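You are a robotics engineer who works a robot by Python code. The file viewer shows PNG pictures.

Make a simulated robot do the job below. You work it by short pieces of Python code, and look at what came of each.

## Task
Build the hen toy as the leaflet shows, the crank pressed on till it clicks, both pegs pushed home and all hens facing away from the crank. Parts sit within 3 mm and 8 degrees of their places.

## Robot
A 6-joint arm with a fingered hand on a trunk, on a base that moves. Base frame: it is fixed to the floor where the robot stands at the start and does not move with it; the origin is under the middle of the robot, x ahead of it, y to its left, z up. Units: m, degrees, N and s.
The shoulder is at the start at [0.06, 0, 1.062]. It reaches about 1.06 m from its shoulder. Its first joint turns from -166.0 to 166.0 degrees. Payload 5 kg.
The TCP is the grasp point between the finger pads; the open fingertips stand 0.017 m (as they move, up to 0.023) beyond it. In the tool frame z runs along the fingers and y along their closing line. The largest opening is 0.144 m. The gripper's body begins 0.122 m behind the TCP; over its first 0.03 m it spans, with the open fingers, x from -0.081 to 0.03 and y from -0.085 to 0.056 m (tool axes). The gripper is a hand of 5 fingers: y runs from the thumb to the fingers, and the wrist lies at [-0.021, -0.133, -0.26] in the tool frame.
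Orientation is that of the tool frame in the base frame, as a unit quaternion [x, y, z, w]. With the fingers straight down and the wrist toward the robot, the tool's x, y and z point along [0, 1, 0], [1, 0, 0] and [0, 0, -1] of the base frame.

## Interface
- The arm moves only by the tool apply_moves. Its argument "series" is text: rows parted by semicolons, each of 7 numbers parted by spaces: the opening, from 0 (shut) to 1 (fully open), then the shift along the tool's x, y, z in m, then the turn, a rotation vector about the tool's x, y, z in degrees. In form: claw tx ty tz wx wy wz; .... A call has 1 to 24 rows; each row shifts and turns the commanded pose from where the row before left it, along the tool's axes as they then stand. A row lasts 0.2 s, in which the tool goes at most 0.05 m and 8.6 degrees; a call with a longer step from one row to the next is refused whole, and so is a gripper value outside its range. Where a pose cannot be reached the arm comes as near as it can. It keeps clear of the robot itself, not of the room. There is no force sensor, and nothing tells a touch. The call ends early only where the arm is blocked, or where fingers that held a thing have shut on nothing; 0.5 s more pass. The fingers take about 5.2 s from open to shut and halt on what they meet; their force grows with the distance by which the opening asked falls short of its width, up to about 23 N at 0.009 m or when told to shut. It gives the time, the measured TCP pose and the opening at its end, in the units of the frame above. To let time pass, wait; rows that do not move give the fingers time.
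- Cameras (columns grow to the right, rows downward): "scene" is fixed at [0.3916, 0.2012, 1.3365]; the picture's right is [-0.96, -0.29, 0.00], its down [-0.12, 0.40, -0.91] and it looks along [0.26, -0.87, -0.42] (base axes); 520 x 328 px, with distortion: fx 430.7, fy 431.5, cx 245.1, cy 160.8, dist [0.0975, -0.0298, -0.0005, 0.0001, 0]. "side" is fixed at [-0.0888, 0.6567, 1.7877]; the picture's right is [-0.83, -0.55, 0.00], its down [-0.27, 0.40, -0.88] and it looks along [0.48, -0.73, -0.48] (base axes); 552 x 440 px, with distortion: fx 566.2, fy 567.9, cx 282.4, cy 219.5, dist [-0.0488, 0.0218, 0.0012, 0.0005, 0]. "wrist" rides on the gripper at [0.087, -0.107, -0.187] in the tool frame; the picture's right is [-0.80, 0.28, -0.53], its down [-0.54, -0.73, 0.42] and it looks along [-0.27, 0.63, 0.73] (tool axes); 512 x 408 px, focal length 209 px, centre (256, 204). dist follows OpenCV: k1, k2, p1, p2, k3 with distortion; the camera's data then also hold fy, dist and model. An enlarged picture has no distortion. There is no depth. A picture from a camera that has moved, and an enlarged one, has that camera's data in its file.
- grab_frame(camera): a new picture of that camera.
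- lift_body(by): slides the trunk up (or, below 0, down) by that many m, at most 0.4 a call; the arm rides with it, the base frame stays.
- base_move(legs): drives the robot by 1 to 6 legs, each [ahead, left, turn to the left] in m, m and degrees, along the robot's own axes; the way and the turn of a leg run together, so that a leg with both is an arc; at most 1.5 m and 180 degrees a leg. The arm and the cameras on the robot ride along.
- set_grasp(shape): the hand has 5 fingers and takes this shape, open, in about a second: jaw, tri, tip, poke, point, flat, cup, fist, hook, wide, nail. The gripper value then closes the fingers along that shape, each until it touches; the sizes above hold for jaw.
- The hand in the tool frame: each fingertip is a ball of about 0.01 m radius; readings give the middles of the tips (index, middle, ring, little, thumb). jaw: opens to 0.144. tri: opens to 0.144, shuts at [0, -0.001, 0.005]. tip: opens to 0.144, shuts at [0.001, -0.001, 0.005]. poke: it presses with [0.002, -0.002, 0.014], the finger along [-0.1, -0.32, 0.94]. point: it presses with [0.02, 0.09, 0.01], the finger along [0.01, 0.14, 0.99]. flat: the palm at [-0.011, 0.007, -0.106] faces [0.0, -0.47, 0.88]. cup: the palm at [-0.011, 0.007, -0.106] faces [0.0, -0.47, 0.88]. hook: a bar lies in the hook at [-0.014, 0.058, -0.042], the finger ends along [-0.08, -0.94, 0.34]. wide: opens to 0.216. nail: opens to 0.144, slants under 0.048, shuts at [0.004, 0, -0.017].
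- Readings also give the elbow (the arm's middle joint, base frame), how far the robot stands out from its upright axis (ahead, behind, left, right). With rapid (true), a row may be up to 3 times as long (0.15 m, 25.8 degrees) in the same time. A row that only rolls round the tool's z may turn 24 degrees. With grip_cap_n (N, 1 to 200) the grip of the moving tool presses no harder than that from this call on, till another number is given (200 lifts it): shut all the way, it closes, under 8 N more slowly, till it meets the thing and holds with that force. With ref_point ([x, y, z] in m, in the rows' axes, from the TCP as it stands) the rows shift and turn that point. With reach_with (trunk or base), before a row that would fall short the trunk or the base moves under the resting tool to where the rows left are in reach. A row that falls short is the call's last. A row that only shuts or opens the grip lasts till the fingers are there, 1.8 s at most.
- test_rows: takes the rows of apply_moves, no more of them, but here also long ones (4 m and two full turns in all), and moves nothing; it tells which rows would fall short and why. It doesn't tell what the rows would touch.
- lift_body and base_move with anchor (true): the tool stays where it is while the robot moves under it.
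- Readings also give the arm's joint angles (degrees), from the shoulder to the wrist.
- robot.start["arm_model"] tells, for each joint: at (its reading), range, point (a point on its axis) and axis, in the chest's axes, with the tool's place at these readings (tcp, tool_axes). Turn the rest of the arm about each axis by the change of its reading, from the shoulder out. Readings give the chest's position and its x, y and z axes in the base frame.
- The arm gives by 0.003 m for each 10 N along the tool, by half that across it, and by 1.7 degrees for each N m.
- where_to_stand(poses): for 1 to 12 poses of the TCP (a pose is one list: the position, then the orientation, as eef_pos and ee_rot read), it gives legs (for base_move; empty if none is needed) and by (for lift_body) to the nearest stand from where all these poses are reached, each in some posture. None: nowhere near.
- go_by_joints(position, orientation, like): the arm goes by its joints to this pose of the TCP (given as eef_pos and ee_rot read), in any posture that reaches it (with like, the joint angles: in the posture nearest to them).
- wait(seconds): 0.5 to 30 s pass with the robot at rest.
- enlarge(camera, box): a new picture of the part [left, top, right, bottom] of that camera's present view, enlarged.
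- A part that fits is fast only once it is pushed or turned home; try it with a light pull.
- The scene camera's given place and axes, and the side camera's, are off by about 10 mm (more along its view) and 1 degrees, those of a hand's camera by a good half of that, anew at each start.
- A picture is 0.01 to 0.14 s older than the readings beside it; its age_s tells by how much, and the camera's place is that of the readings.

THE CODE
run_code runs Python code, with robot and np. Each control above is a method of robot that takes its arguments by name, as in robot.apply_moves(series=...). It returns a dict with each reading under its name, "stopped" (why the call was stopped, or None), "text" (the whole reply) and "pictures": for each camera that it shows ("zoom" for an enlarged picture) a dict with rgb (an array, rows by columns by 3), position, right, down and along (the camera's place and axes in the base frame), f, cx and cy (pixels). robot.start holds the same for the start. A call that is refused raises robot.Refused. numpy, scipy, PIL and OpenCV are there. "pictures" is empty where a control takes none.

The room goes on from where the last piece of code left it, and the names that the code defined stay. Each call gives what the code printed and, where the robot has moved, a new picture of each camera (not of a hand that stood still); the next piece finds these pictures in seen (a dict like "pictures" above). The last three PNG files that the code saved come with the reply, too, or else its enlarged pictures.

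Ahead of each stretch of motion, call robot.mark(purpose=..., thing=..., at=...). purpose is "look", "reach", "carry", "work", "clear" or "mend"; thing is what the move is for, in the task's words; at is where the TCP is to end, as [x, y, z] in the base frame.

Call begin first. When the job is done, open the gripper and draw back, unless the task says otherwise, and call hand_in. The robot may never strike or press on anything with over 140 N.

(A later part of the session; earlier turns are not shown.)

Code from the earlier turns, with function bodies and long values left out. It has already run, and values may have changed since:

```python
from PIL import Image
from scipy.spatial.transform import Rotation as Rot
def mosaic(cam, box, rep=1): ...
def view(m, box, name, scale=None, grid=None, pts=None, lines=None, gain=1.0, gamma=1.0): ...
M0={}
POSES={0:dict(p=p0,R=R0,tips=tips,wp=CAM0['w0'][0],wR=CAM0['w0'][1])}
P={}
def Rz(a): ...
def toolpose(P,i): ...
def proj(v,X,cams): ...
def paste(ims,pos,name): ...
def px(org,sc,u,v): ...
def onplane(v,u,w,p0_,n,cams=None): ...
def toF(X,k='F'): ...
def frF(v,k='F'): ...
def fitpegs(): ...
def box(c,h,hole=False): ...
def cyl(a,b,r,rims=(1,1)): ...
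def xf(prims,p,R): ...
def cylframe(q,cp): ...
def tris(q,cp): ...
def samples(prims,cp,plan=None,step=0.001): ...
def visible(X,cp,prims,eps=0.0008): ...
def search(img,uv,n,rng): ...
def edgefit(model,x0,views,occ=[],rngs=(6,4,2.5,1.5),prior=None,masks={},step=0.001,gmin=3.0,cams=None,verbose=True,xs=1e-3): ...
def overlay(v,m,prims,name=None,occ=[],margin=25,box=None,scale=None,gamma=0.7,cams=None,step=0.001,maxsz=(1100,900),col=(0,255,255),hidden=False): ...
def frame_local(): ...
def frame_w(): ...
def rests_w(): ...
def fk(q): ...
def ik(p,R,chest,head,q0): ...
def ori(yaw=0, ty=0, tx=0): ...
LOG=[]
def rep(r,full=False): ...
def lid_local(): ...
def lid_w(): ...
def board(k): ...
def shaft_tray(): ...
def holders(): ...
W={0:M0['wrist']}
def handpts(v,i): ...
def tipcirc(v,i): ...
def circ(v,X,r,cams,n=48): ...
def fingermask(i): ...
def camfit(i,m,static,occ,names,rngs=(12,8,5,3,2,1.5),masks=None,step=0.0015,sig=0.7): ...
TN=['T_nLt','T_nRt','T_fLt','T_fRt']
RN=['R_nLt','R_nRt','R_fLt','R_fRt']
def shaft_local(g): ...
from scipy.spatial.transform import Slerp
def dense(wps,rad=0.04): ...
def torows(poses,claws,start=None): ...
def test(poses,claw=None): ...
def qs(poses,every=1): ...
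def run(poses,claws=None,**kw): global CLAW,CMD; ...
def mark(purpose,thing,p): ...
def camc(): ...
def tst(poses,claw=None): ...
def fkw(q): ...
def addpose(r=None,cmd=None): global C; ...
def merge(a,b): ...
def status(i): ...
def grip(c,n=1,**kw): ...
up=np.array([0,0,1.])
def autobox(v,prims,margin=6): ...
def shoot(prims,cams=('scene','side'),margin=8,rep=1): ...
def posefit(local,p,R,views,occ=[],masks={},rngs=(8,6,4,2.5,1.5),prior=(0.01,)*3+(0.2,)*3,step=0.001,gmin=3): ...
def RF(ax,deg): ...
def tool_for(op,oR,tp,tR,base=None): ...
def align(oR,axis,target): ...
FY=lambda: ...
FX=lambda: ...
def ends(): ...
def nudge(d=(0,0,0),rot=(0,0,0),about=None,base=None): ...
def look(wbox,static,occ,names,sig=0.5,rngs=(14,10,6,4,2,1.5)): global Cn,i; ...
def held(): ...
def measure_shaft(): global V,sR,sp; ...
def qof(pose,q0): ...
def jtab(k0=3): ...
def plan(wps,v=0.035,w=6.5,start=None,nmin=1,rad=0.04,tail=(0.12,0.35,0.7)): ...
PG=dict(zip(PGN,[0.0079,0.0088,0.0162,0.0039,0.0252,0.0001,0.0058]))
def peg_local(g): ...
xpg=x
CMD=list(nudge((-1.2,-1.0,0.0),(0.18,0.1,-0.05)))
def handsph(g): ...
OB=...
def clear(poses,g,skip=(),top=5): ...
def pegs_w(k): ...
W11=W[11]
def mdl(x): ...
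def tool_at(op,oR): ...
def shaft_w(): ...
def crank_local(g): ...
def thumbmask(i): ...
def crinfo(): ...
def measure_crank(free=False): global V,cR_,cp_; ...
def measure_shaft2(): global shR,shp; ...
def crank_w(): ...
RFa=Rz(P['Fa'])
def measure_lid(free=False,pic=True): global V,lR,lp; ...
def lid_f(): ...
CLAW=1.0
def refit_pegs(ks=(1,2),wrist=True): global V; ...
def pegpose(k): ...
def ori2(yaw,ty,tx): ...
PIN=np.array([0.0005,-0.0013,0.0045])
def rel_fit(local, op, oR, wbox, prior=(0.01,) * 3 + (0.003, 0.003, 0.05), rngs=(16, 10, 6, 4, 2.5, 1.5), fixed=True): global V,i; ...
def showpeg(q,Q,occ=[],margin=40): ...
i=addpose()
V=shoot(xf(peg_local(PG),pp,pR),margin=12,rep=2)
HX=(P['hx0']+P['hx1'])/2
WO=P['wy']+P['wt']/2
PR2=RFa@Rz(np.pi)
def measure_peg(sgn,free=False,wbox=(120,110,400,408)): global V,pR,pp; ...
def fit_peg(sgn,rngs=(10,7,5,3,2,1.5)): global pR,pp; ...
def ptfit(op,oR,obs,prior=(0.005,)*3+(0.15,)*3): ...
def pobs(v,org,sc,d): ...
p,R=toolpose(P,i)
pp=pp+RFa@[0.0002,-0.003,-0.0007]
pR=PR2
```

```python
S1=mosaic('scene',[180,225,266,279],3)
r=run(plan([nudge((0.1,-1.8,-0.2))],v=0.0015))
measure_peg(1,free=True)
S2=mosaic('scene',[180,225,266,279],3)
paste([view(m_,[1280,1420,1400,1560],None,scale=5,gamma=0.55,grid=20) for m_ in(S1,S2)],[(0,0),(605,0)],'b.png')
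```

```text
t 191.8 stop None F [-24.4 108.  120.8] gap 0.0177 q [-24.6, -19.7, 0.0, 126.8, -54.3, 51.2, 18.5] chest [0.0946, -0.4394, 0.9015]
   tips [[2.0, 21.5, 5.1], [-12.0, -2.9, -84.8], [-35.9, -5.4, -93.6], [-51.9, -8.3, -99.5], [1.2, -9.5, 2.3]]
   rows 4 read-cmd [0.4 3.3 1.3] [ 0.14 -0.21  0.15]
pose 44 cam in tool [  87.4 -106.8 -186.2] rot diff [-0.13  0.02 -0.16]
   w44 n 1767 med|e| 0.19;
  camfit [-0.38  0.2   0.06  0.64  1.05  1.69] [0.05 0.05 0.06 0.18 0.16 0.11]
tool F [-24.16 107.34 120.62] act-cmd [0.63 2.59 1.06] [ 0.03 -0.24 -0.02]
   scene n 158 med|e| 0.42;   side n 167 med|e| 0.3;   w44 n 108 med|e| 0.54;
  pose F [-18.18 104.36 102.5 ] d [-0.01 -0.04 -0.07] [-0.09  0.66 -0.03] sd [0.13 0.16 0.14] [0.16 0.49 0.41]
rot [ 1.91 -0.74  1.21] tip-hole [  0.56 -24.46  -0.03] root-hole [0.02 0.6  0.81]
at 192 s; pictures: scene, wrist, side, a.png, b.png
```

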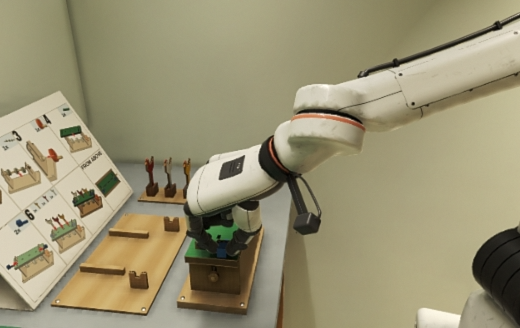

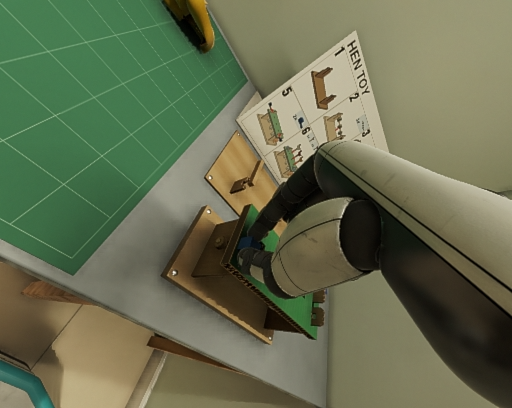

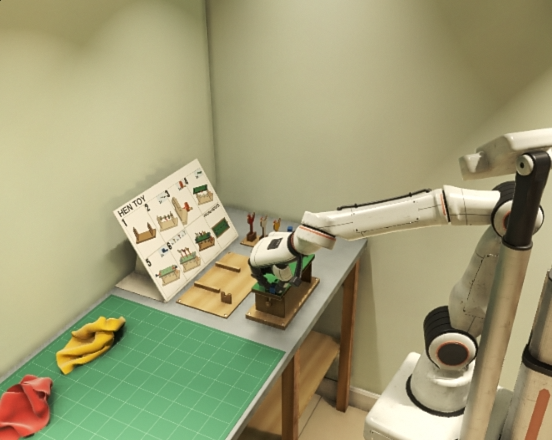

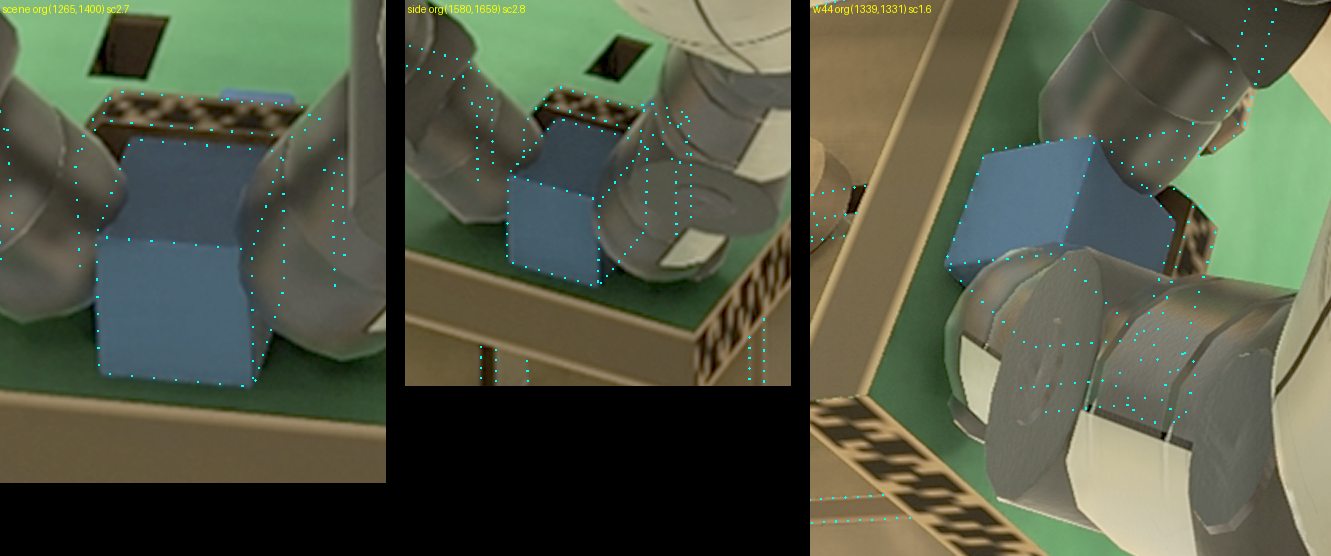

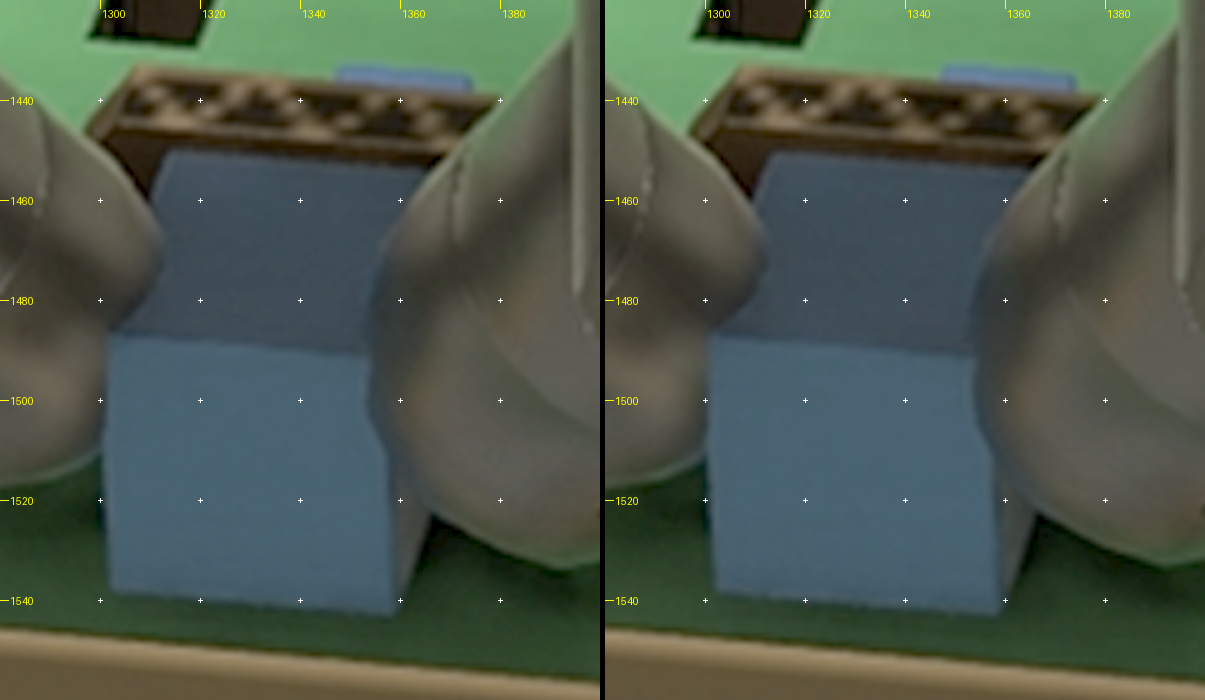

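```python
print([((toF(onplane('scene',*px((1280,1420),5,*uv),frF([0,WO-0.0247,0]),FY()))-[HX,WO,0.1014+PG['sz1']])*1000).round(2) for uv in((337,65),(473,73))])
r=run(plan([nudge((-0.1,5.2,0.0))],v=0.0018))
measure_peg(1,free=True)
S3=mosaic('scene',[180,225,266,279],3)
paste([view(m_,[1280,1420,1400,1560],None,scale=5,gamma=0.55,grid=20) for m_ in(S2,S3)],[(0,0),(605,0)],'b.png')
```

```text
[array([  3.62, -24.7 ,   1.11]), array([ -4.35, -24.7 ,   1.34])]
t 193.6 stop None F [-23.8 110.  120. ] gap 0.0147 q [-25.4, -19.3, 0.0, 126.6, -55.2, 51.9, 19.4] chest [0.0952, -0.4392, 0.9016]
   tips [[1.2, 22.4, 6.7], [-12.0, -2.9, -84.8], [-35.9, -5.4, -93.6], [-51.9, -8.3, -99.5], [-0.5, -10.8, 3.6]]
   rows 6 read-cmd [1.1 0.1 0.5] [-0.03 -0.24 -0.08]
pose 45 cam in tool [  87.9 -108.3 -187.1] rot diff [-0.02  0.02 -0.13]
   w45 n 1770 med|e| 0.2;
  camfit [-0.64 -0.36 -0.11  1.09  0.2   0.39] [0.05 0.05 0.06 0.18 0.16 0.11]
tool F [-23.89 110.46 120.17] act-cmd [1.   0.5  0.62] [-0.1  -0.23 -0.17]
   scene n 174 med|e| 0.53;   side n 171 med|e| 0.45;   w45 n 116 med|e| 0.33;
  pose F [-18.34 104.43 101.95] d [-0.17  0.08 -0.56] [-1.16  2.24  2.89] sd [0.12 0.16 0.13] [0.21 0.48 0.36]
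rot [0.79 1.57 4.07] tip-hole [  2.07 -24.32   0.04] root-hole [0.3  0.7  0.41]
at 194 s; pictures: scene, wrist, side, a.png, b.png
```

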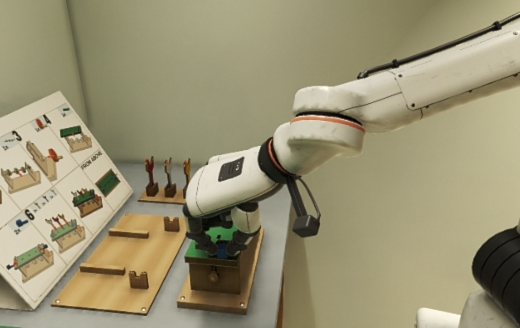

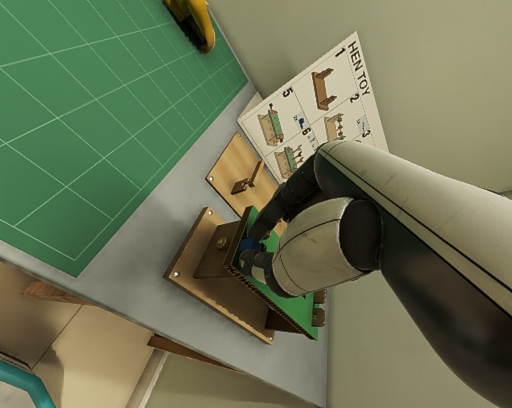

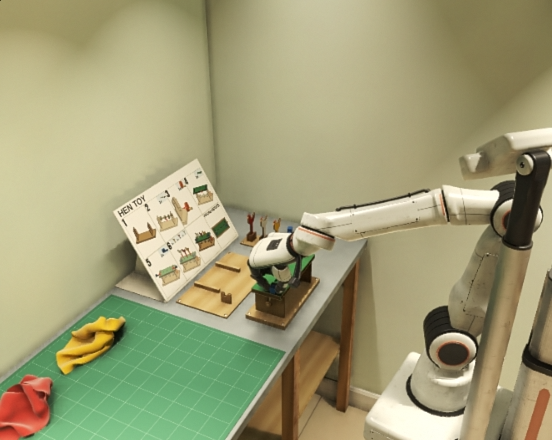

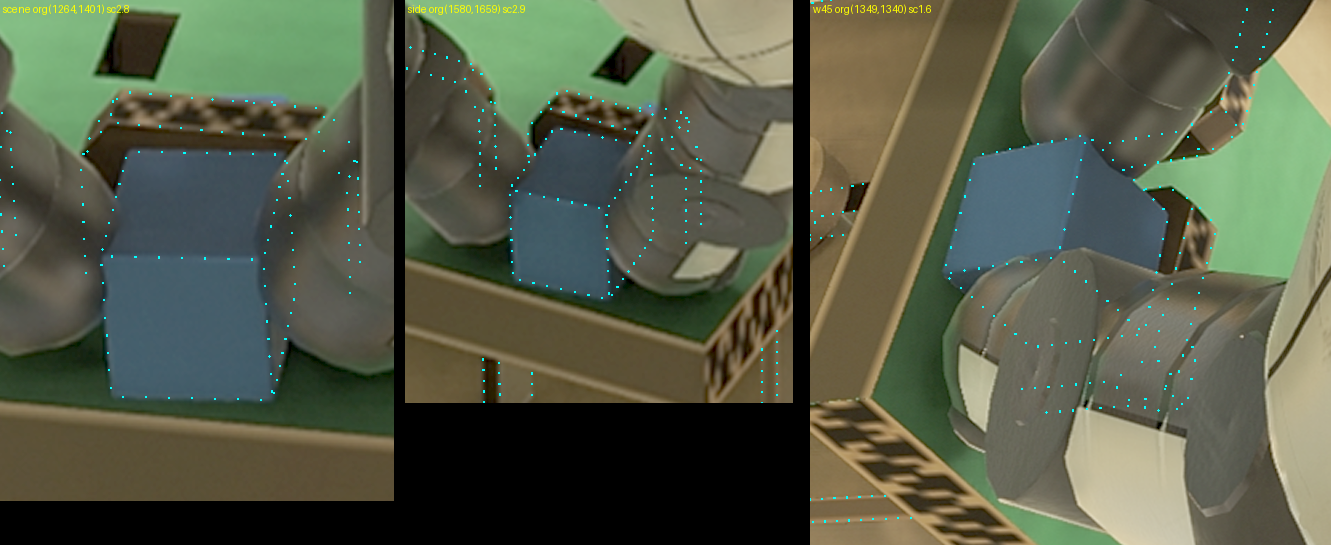

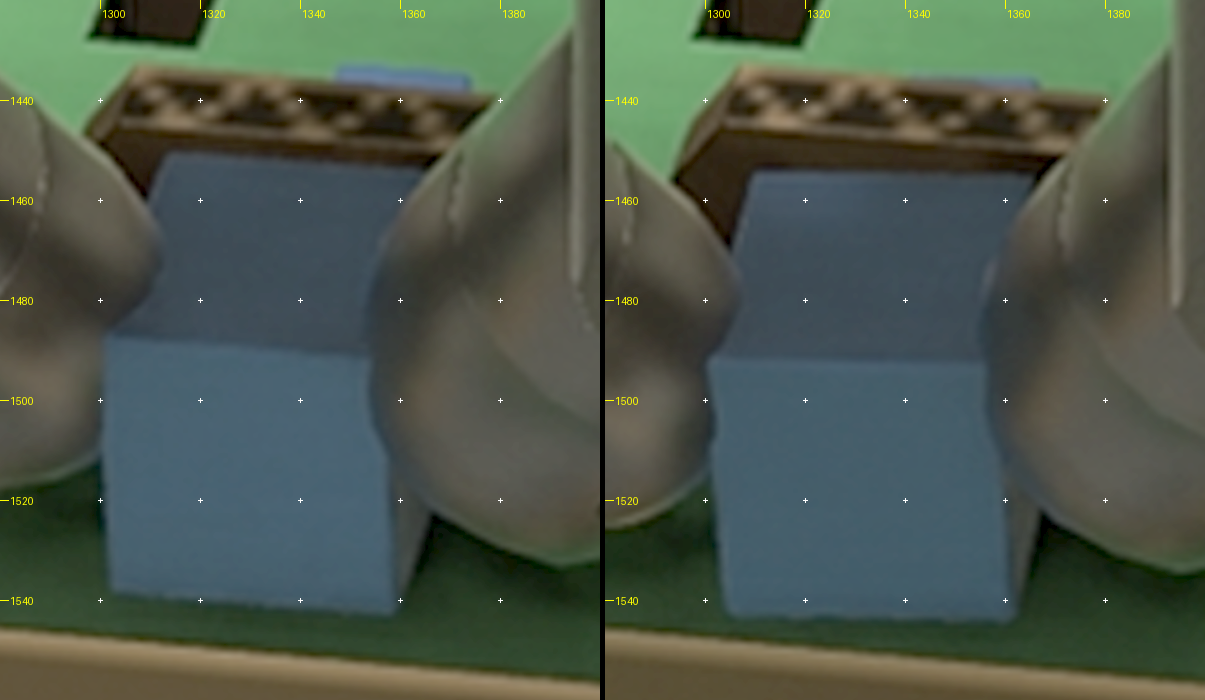

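```python
r=run(plan([nudge((0.1,-3.4,-0.2))],v=0.0018))
S4=mosaic('scene',[180,225,266,279],3)
mark('clear','peg',CMD[0]+0.05*up)
r=grip(0.036/0.144)
pR=PR2
measure_peg(1,free=True)
S5=mosaic('scene',[180,225,266,279],3)
paste([view(m_,[1280,1420,1400,1560],None,scale=5,gamma=0.55,grid=20) for m_ in(S4,S5)],[(0,0),(605,0)],'b.png')
```

```text
t 194.9 stop None F [-23.2 109.4 120.2] gap 0.0182 q [-25.0, -19.4, 0.0, 126.8, -54.8, 51.3, 19.1] chest [0.0952, -0.4388, 0.9016]
   tips [[1.6, 21.0, 4.7], [-11.9, -2.6, -82.5], [-35.9, -5.4, -93.6], [-51.9, -8.3, -99.5], [0.2, -9.7, 2.5]]
   rows 5 read-cmd [1.6 2.8 0.9] [-0.19 -0.23 -0.09]
t 196.6 stop None F [-23.5 107.8 119. ] gap 0.0418 q [-24.8, -19.4, 0.0, 126.9, -54.7, 51.2, 19.0] chest [0.0952, -0.4391, 0.9016]
   tips [[0.1, 31.6, 4.5], [-11.8, -5.4, -67.8], [-35.7, -8.9, -80.0], [-51.9, -10.6, -89.1], [-0.3, -29.2, 3.8]]
   rows 1 read-cmd [ 1.3  1.2 -0.3] [-0.19 -0.23 -0.09]
pose 46 cam in tool [  86.1 -107.3 -187.3] rot diff [ 0.22  0.16 -0.08]
   w46 n 1674 med|e| 0.23;
  camfit [-0.28  0.3   0.22 -0.64 -1.33 -0.55] [0.05 0.06 0.07 0.22 0.17 0.12]
tool F [-23.68 107.38 118.64] act-cmd [ 1.12  0.83 -0.72] [-0.02 -0.1  -0.1 ]
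   scene n 245 med|e| 0.24;   side n 274 med|e| 0.27;   w46 n 235 med|e| 0.47;
  pose F [-17.55 104.4  101.91] d [ 0.8  -0.03 -0.04] [1.24 0.42 0.08] sd [0.07 0.1  0.09] [0.21 0.27 0.19]
rot [1.24 0.42 0.08] tip-hole [  0.51 -24.43  -0.23] root-hole [0.48 0.65 0.32]
at 197 s; pictures: scene, wrist, side, a.png, b.png
```

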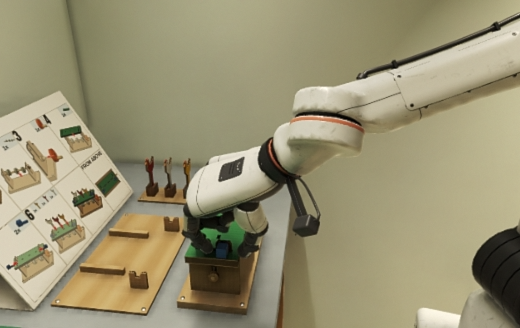

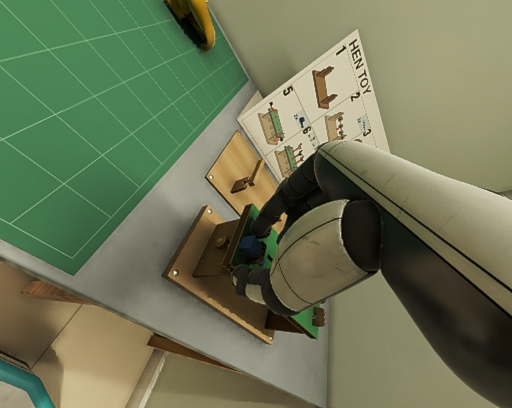

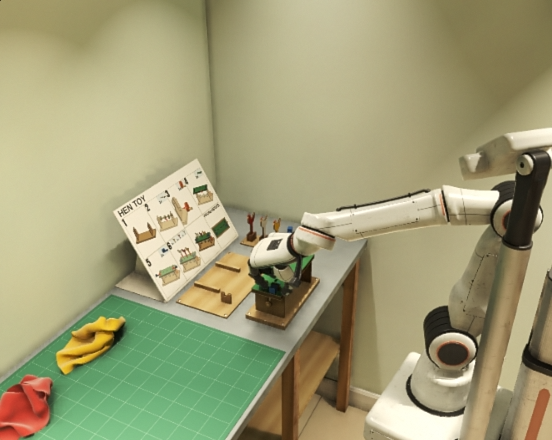

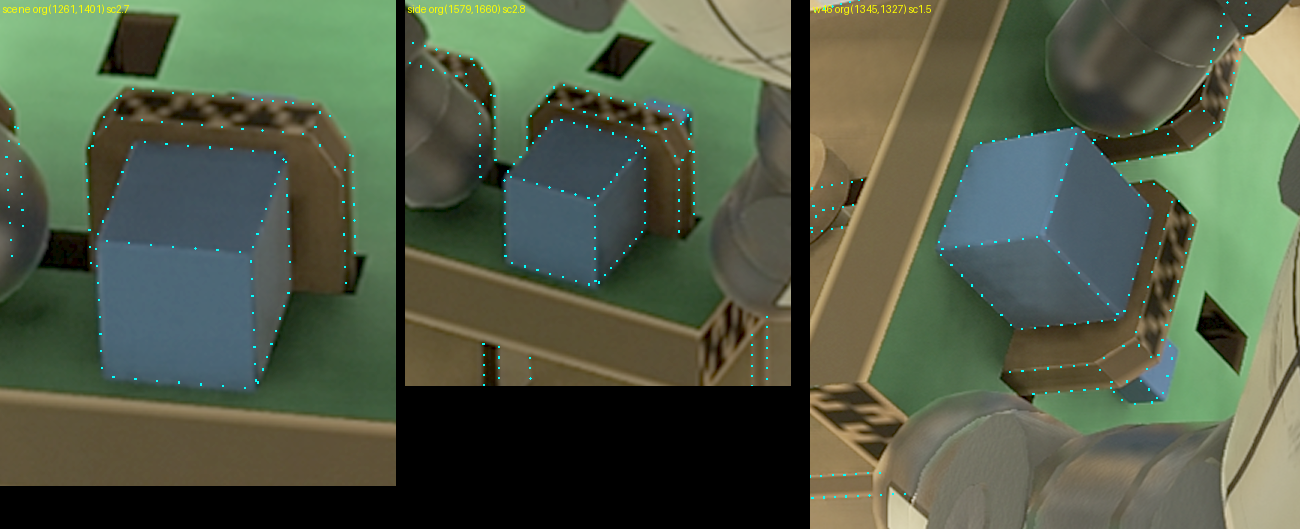

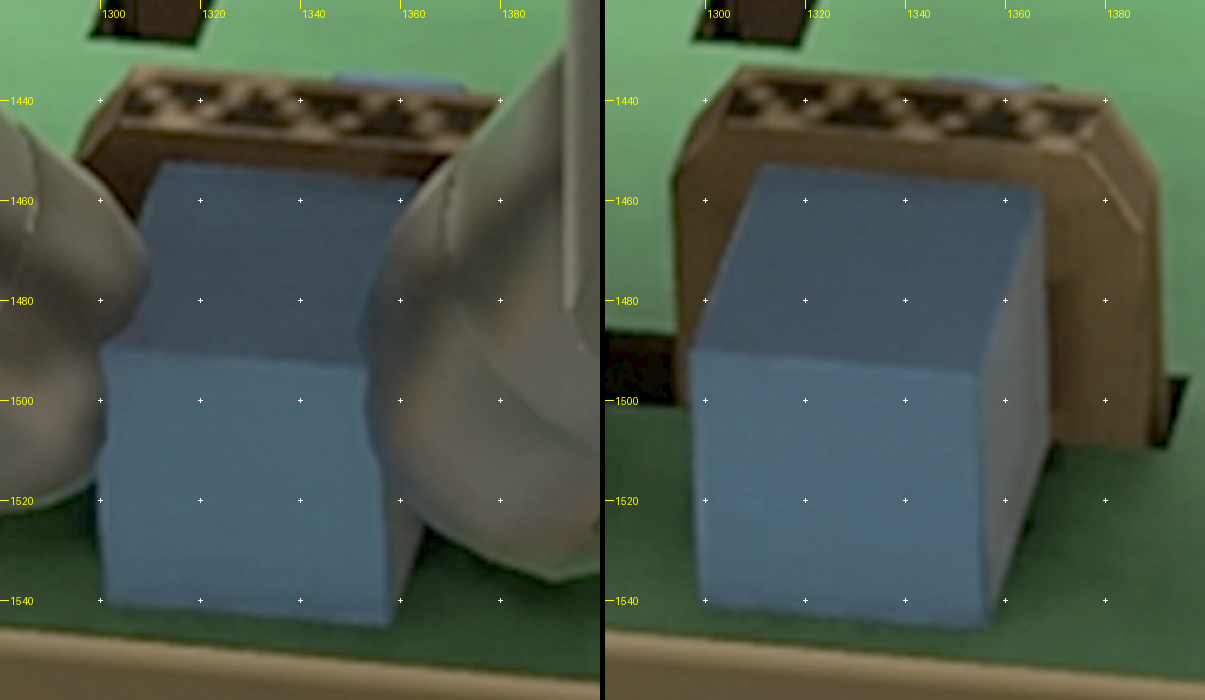

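```python
v=f'w{i}'
def mdl(x):
    g=dict(PG,hw=x[3],hl=x[4],hh=x[5],sl=x[6]); return xf(peg_local(g),frF([HX+x[0],WO+x[1]+x[4],0.1014+x[7]]),PR2@Rz(x[2]))
x,sd=edgefit(mdl,[0.0004,0.0002,0,PG['hw'],0.0091,PG['hh'],PG['sl'],0],V,occ=frame_w(),rngs=(3,2,1.5),prior=[0.002,0.002,0.05,0.001,0.001,0.001,0.001,0.0002],step=0.0005,gmin=1.5); print((x*1000).round(2),(sd*1000).round(2))
c=proj(v,pp,C); overlay(v,W[i],mdl(x)+frame_w()[1:],'a.png',box=[c[0]-60,c[1]-100,c[0]+160,c[1]+110],step=0.003,gamma=0.55)
PG.update(hw=x[3],hl=x[4],hh=x[5],sl=x[6]); Lp=PG['hl']+PG['sl']; PLACED=mdl(x)
OB['peg2']=([-.026,.07,.101],[-.009,.114,.118])
# room wall from the earlier wrist view: the corner line where the two walls and table meet
pp,pR=pegpose(1)
for tx in(-8,-12,-16):
    Rg=ori2(np.degrees(xpg[2]),2,tx); pg=pp+pR@[0,-0.0035,0.012]-Rg@PIN
    put=tool_for(pp,pR,frF([HX,-WO-PG['hl'],0.102]),RFa,base=(pg,Rg))
    print(tx,qs([(pg,Rg),put]).tolist(),'\n  ',clear([(pg,Rg)],0.04),'\n  ',clear([put],0.012))
```

```text
scene n 312 med|e| 0.21;   side n 330 med|e| 0.16;   w46 n 328 med|e| 0.24;
[ 0.56  0.6   2.3   7.95  8.8  16.78 25.49  0.19] [0.06 0.1  1.96 0.03 0.04 0.06 0.13 0.08]
-8 [[36.0, 45.0, 58.0, 19.0, 65.0, -96.0, 0.0], [21.0, -12.0, 119.0, 9.0, 43.0, -56.0, 0.0]] 
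   wall -17 (wrist,row0); table -0 (thumb,row0); peg1 1 (thumb,row0); white 42 (index,row0); ochre 47 (palm1,row0) 
   lid 1 (thumb,row0); tab2 1 (index,row0); W2 17 (thumb,row0); crank 28 (thumb,row0); stub 43 (index,row0)
-12 [[35.0, 42.0, 63.0, 21.0, 58.0, -97.0, 0.0], [18.0, -14.0, 121.0, 4.0, 39.0, -50.0, 0.0]] 
   table -0 (thumb,row0); wall 0 (wrist,row0); peg1 1 (thumb,row0); white 35 (index,row0); ochre 38 (palm1,row0) 
   tab2 0 (index,row0); lid 1 (thumb,row0); W2 17 (thumb,row0); crank 28 (thumb,row0); stub 43 (index,row0)
-16 [[34.0, 39.0, 69.0, 23.0, 52.0, -98.0, 0.0], [16.0, -15.0, 122.0, -3.0, 36.0, -43.0, 0.0]] 
   table -0 (thumb,row0); peg1 1 (thumb,row0); wall 18 (wrist,row0); white 28 (index,row0); ochre 29 (palm1,row0) 
   tab2 -1 (index,row0); lid 1 (thumb,row0); W2 17 (thumb,row0); crank 29 (thumb,row0); stub 43 (index,row0)
at 197 s; pictures: a.png
```

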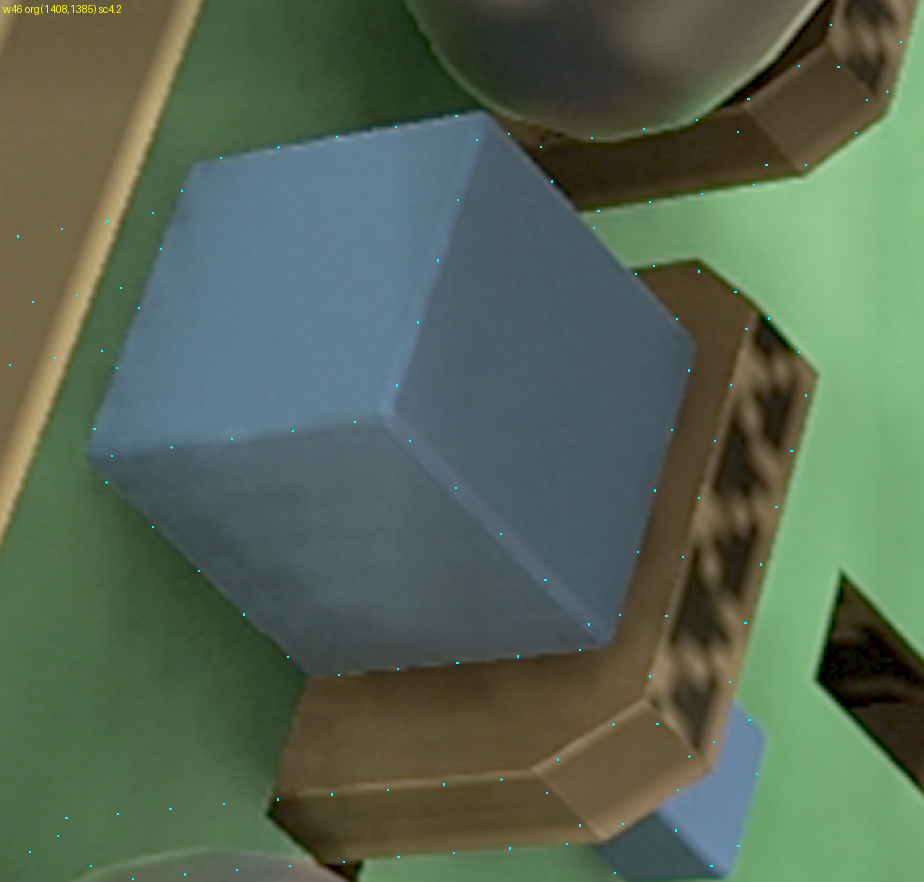

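```python
PG.update(hw=0.00795,hl=0.0089,hh=0.0167,sl=0.0254); Lp=PG['hl']+PG['sl']
ims=[view(W11,[1680,980,1900,1100],None,scale=3,grid=50,gamma=0.7),view(M0['scene'],[420,520,620,760],None,scale=2,grid=50,gamma=0.7),view(M0['side'],[1200,900,1360,1200],None,scale=2,grid=50,gamma=0.7)]
paste(ims,[(0,0),(665,0),(1070,0)],'a.png')
tx=-15; Rg=ori2(np.degrees(xpg[2]),2,tx); pg=pp+pR@[0,-0.0035,0.012]-Rg@PIN
mid=Slerp([0,1],Rot.from_matrix([CMD[1],Rg]))
poses=plan([(*nudge((0,5,6)),0.003),(*nudge((3,8,60)),0.025),(frF([0.05,-0.03,0.19]),mid(0.2).as_matrix(),0.07),(pg+0.15*up-0.02*FX(),Rg,0.06),(pg+0.022*up,Rg)],v=0.04,tail=(0.05,0.15,0.35,0.65))
print(len(poses),qs(poses,3)); print(clear(poses,0.04,top=8)); print(tst(poses))
```

```text
21 [[-26. -20. 125. -54.  53.  17.   0.]
 [-15. -18. 116. -42.  52.  -3.   0.]
 [  3.  -9. 108. -20.  45. -29.   0.]
 [ 19.   2.  97.   3.  47. -62.   0.]
 [ 29.  18.  78.  11.  58. -83.   0.]
 [ 35.  35.  59.  14.  66. -93.   0.]
 [ 34.  38.  65.  20.  57. -96.   0.]]
tab1 7 (index,row0); peg2 7 (index,row0); peg1 10 (thumb,row20); wall 14 (wrist,row16); lid 14 (thumb,row0); table 22 (thumb,row20); W1 31 (thumb,row0); white 36 (index,row20)
every row is in reach
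at 197 s; pictures: scene, wrist, side, a.png
```

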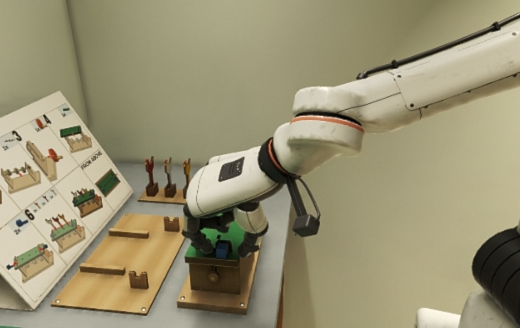

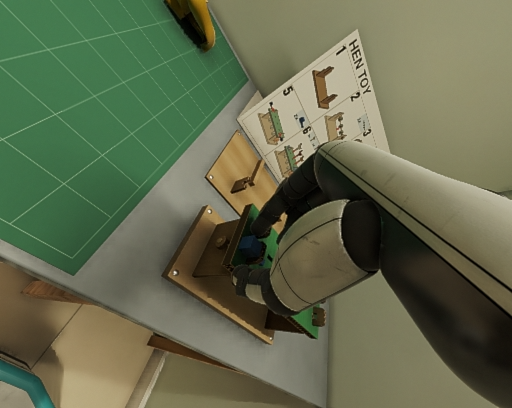

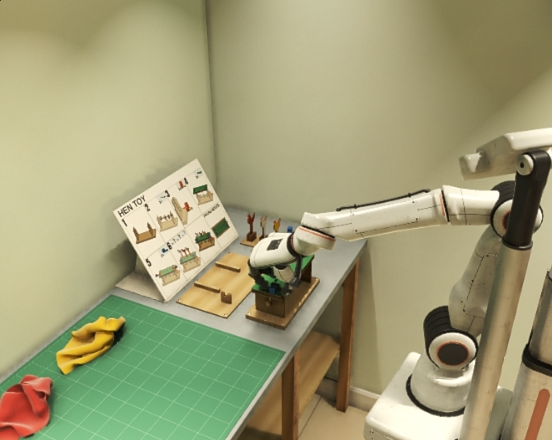

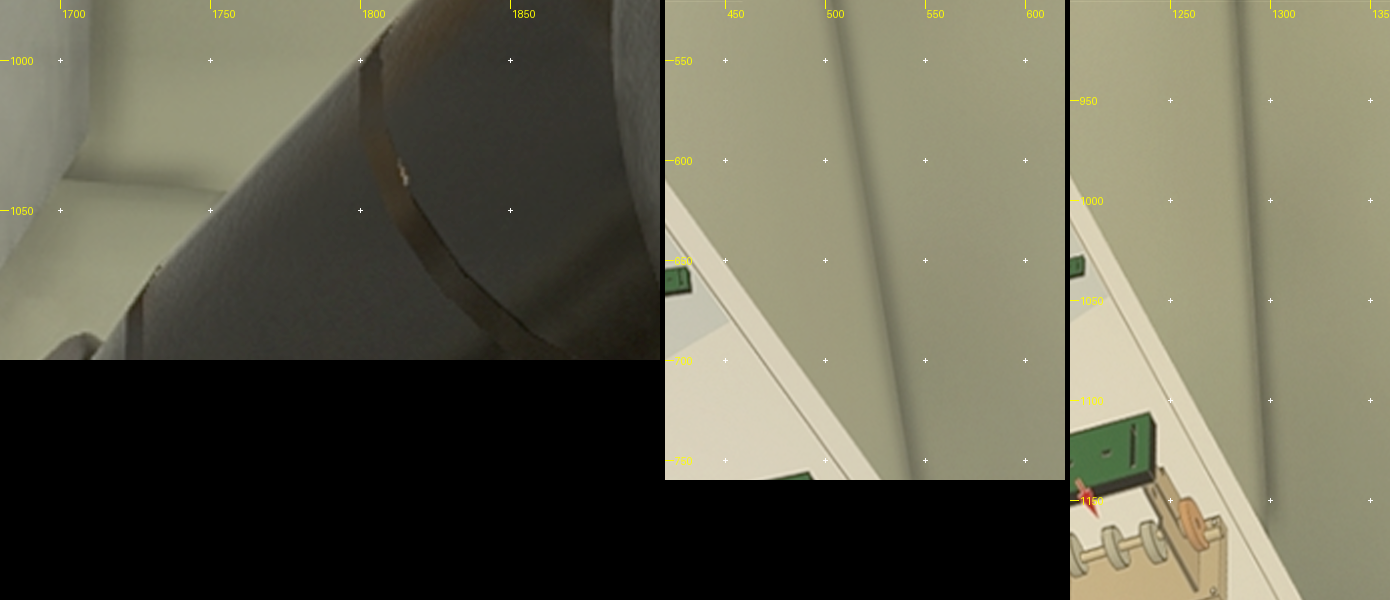

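```python
import inspect
refit_pegs((1,),wrist=False)
pp,pR=pegpose(1); print(toF(pp),toF(pg),CLAW)
for k,(p,R) in enumerate(poses): print(k,(toF(p)*1000).round(1))
print(tst(poses)); print(clear(poses,0.04))
Image.fromarray(robot.grab_frame(camera='scene')['pictures']['scene']['rgb']).resize((1040,656)).save('b.png')
Image.fromarray(robot.grab_frame(camera='side')['pictures']['side']['rgb']).resize((1104,880)).save('c.png')
```

```text
scene n 85 med|e| 0.54;   side n 197 med|e| 0.23;
peg 1 [ 152.31 -363.8   278.08] was [ 152.51 -364.1   279.4 ]
[ 0.1523 -0.3638  0.    ] [ 0.1544 -0.3665  0.0165] 0.25
0 [-24.5 111.9 130.7]
1 [-23.  113.2 156.7]
2 [-10.6  92.  181. ]
3 [  6.7  57.1 183.6]
4 [ 24.   22.2 186.1]
5 [ 39.6 -13.5 187.5]
6 [ 53.1 -50.1 187.5]
7 [ 64.3 -87.4 185.9]
8 [  73.9 -125.2  183.4]
9 [  83.3 -162.9  180.7]
10 [  92.8 -200.7  178.1]
11 [ 102.3 -238.5  175.5]
12 [ 111.7 -276.2  172.8]
13 [ 121.2 -314.   170. ]
14 [ 131.6 -348.3  156.2]
15 [ 140.9 -365.3  123.2]
16 [ 147.2 -366.5   84.8]
17 [ 151.1 -366.5   59.7]
18 [ 153.2 -366.5   46.2]
19 [ 154.1 -366.5   40.4]
20 [ 154.4 -366.5   38.5]
every row is in reach
tab1 7 (index,row0); peg2 7 (index,row0); peg1 10 (thumb,row20); wall 14 (wrist,row16); lid 14 (thumb,row0)
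at 197 s; pictures: scene, wrist, side, a.png, b.png, c.png
```

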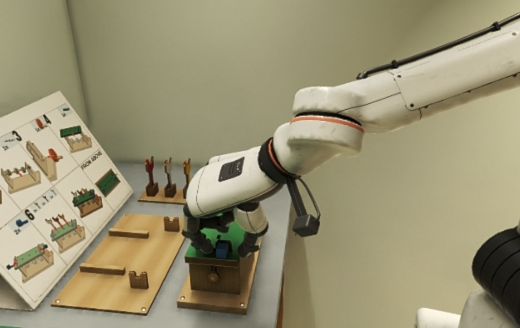

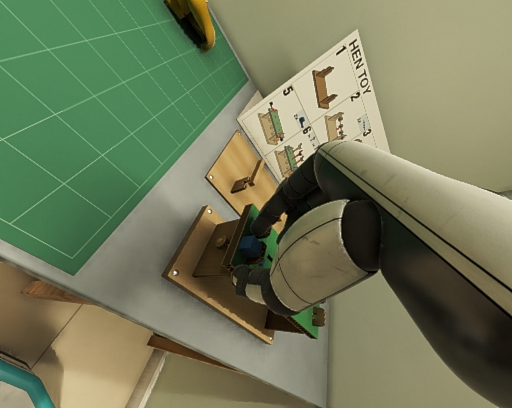

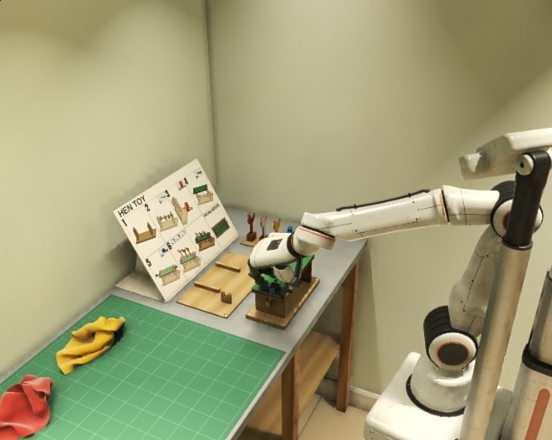

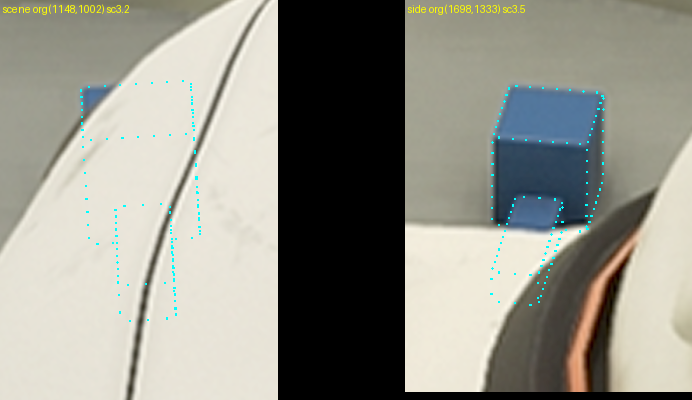

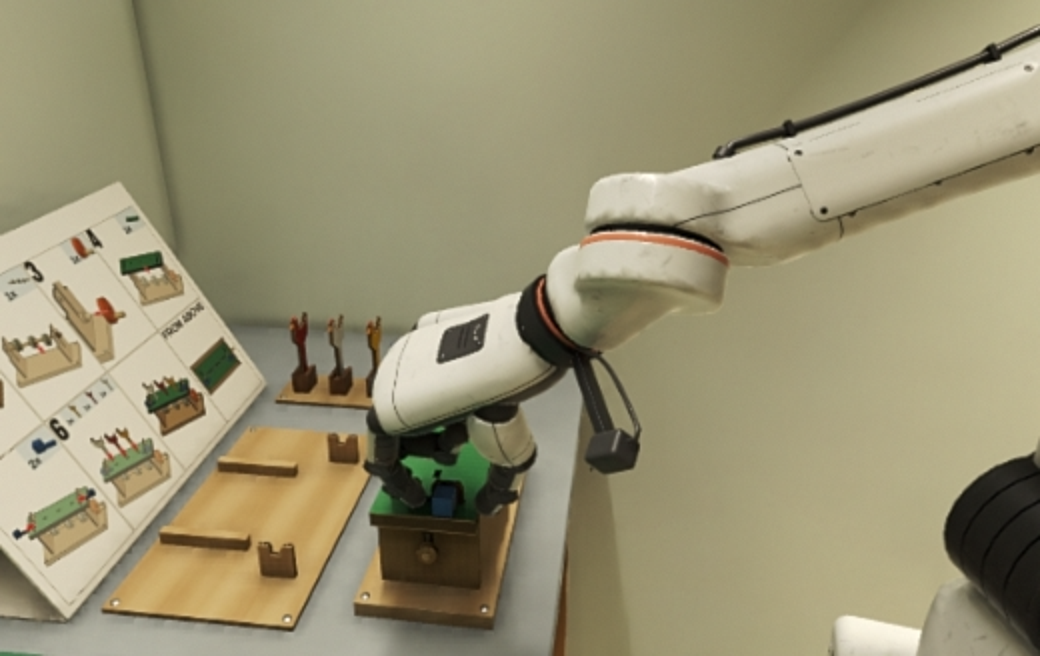

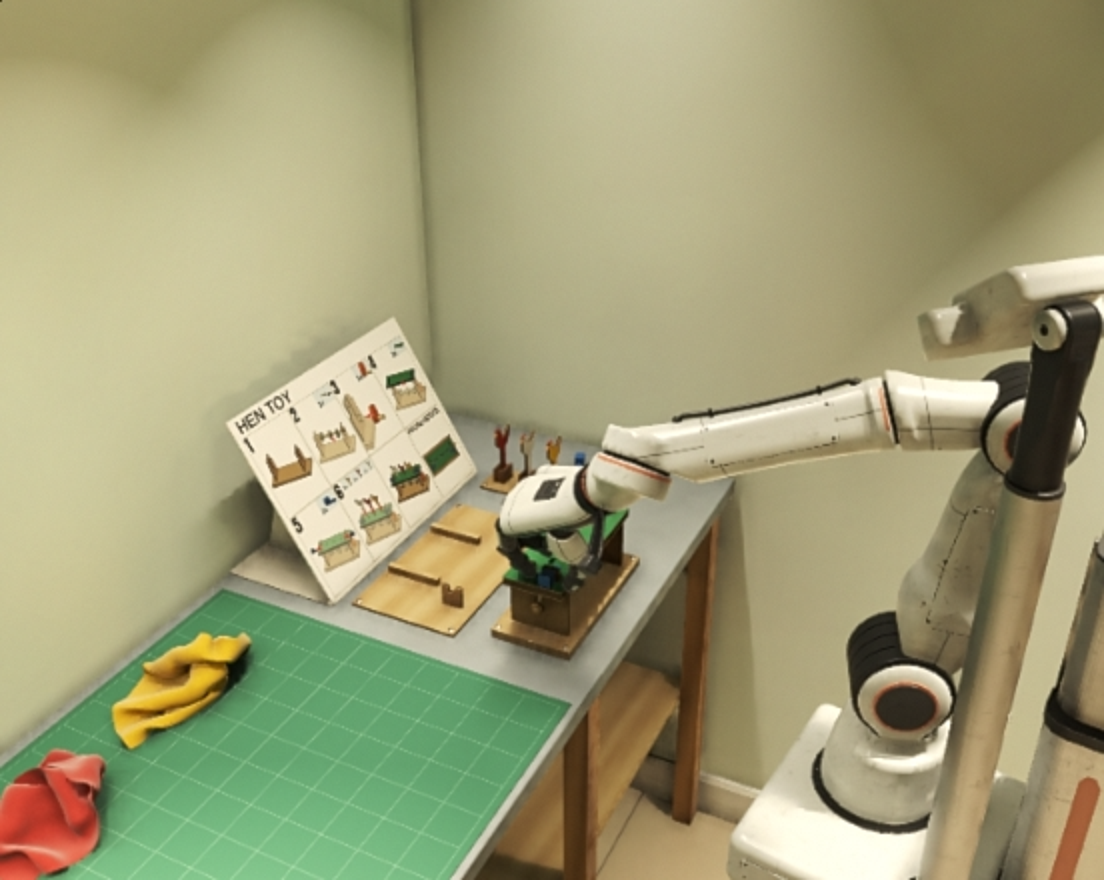

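```python
xpg[0:3]=[0.15245,-0.3640,0.279]
qs(poses,4)
print(LOG[-1]['text'])
```

```text
time: 196.6
eef_pos: [0.6026, -0.3542, 0.9192]
ee_rot: [0.642, 0.743, -0.104, 0.157]
finger_gap: 0.0418
shape: tip
fingertips: [[0.0001, 0.0316, 0.0045], [-0.0118, -0.0054, -0.0678], [-0.0357, -0.0089, -0.08], [-0.0519, -0.0106, -0.0891], [-0.0003, -0.0292, 0.0038]]
joint angles: [-24.8, -19.4, 0.0, 126.9, -54.7, 51.2, 19.0]
elbow: [0.0832, -0.4753, 1.2496]
joints allow a turn about the tool's z of: [210.0, -130.0]
trunk travel left (down, up): [-0.312, 0.278]
robot x, y, heading: [0.0923, -0.438, 0.2]
stands out: [0.569, 0.319, 0.319, 0.319]
chest position: [0.0952, -0.4391, 0.9016]
chest axes: [[1.0, 0.0046, -0.0003], [-0.0046, 1.0, -0.0007], [0.0003, 0.0007, 1.0]]
at 197 s; pictures: none, as the robot has not moved
```

```python
print(qs(poses,4))
mark('reach','peg',pg)
run(poses,0.25)
pp,pR=pegpose(1)
q,Q=rel_fit(peg_local(PG),pp,pR,None)
```

```text
[[-26. -20. 125. -54.  53.  17.   0.]
 [ -8. -15. 114. -35.  49. -11.   0.]
 [ 14.  -2. 101.  -3.  45. -52.   0.]
 [ 29.  18.  78.  11.  58. -83.   0.]
 [ 35.  37.  62.  17.  61. -95.   0.]
 [ 34.  39.  66.  21.  56. -96.   0.]]
t 201.9 stop None F [ 154.5 -366.1   39.9] gap 0.0379 q [34.9, 38.3, 0.0, 65.9, 20.8, 55.9, -96.1] chest [0.0965, -0.4404, 0.9017]
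   tips [[1.1, 28.9, 6.1], [-13.4, -5.6, -66.8], [-36.2, -9.9, -78.4], [-51.6, -12.6, -88.1], [-0.3, -29.2, 3.8]]
   rows 21 read-cmd [0.1 0.4 1.4] [ 0.13 -0.13 -0.2 ]
pose 47 cam in tool [  86.8 -106.7 -186.7] rot diff [-0.1   0.22  0.08]
tool F [ 154.55 -366.21   39.67] act-cmd [0.16 0.28 1.16] [ 0.09 -0.01 -0.16]
   w47 n 403 med|e| 0.34;
  pose F [ 152.82 -364.84   -2.31] d [ 0.37 -0.84 -2.31] [ 0.09 -0.03 -0.31] sd [0.18 0.12 0.23] [0.15 0.14 0.12]
at 202 s; pictures: scene, wrist, side, a.png
```

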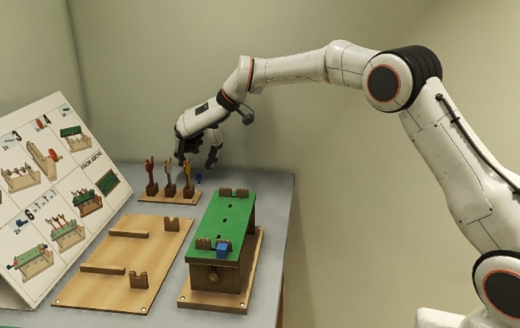

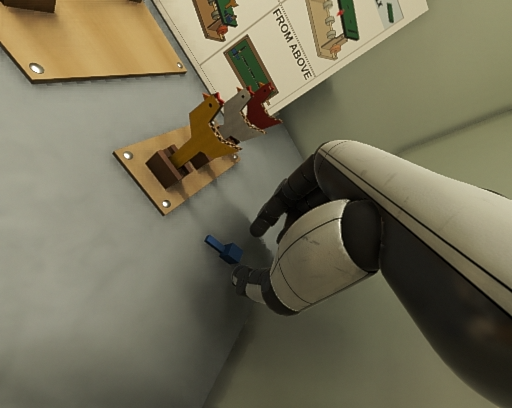

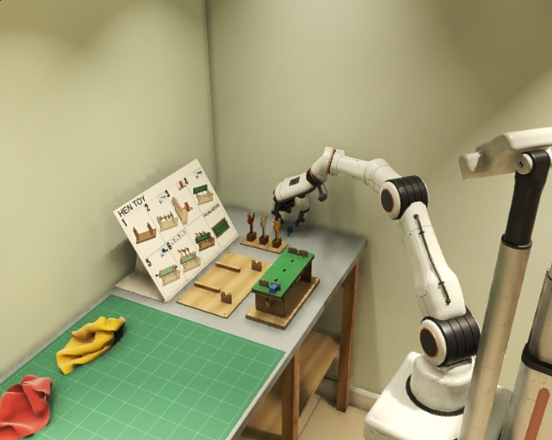

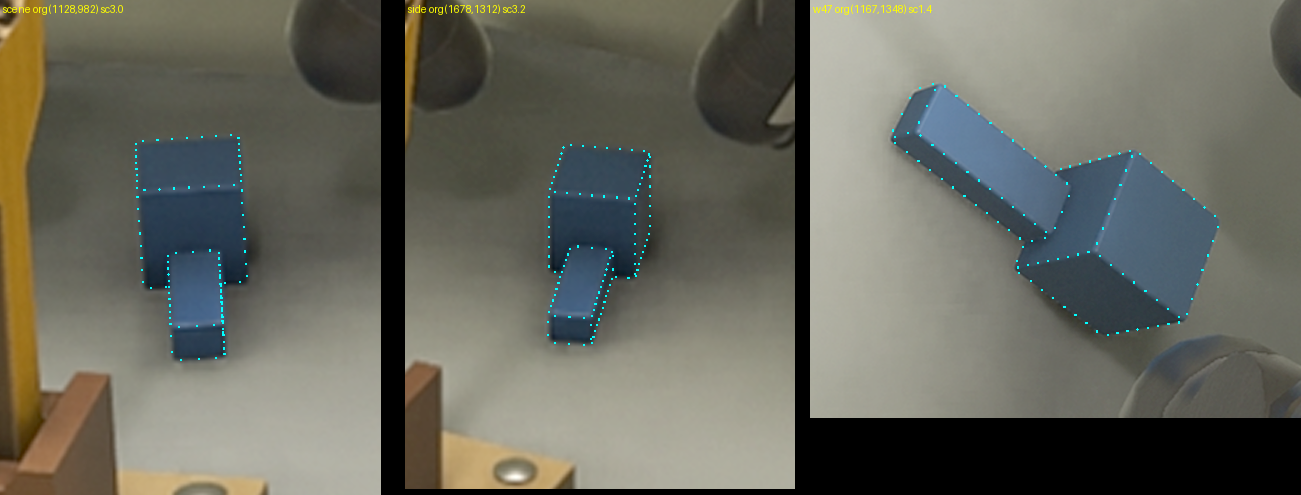

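```python
look([0,0,330,330],board('R')+board('T')+holders()+pegs_w(1),[],RN+TN)
W47=W[i]; i47=i
p,R=toolpose(P,i)
print('pinch F',(toF(p+R@PIN)*1000).round(2))
tp=POSES[i]['tips']; print('tips F',(toF(p+tp[[0,4]]@R.T)*1000).round(1))
Vh=shoot(holders()+pegs_w(1),margin=40,rep=2)
ims=[]
for u in Vh:
    L=[circ(u,p+R@tp[k],0.0105,C) for k in (0,4)]
    c=proj(u,np.array([p+R@PIN]),C)[0]
    ims.append(view(Vh[u],[c[0]-160,c[1]-100,c[0]+160,c[1]+140],None,scale=2,lines=L,gamma=0.6))
paste(ims,[(0,0),(645,0)],'a.png')
overlay(f'w{i}',W[i],board('R')+holders()+pegs_w(1),'b.png',margin=300,step=0.002)
```

```text
pose 48 cam in tool [  86.8 -106.7 -186.7] rot diff [-0.1   0.22  0.08]
   w48 n 801 med|e| 0.36;
  camfit [-2.4   2.14 -2.22 -5.24 -9.8  -5.38] [0.09 0.11 0.08 0.42 0.37 0.27]
tool F [ 155.77 -366.9    39.98] act-cmd [ 1.39 -0.41  1.47] [0.47 0.5  0.15]
pinch F [ 154.83 -367.84   35.47]
tips F [[ 183.8 -359.3   34.6]
 [ 128.2 -376.2   35.5]]
at 202 s; pictures: a.png, b.png
```

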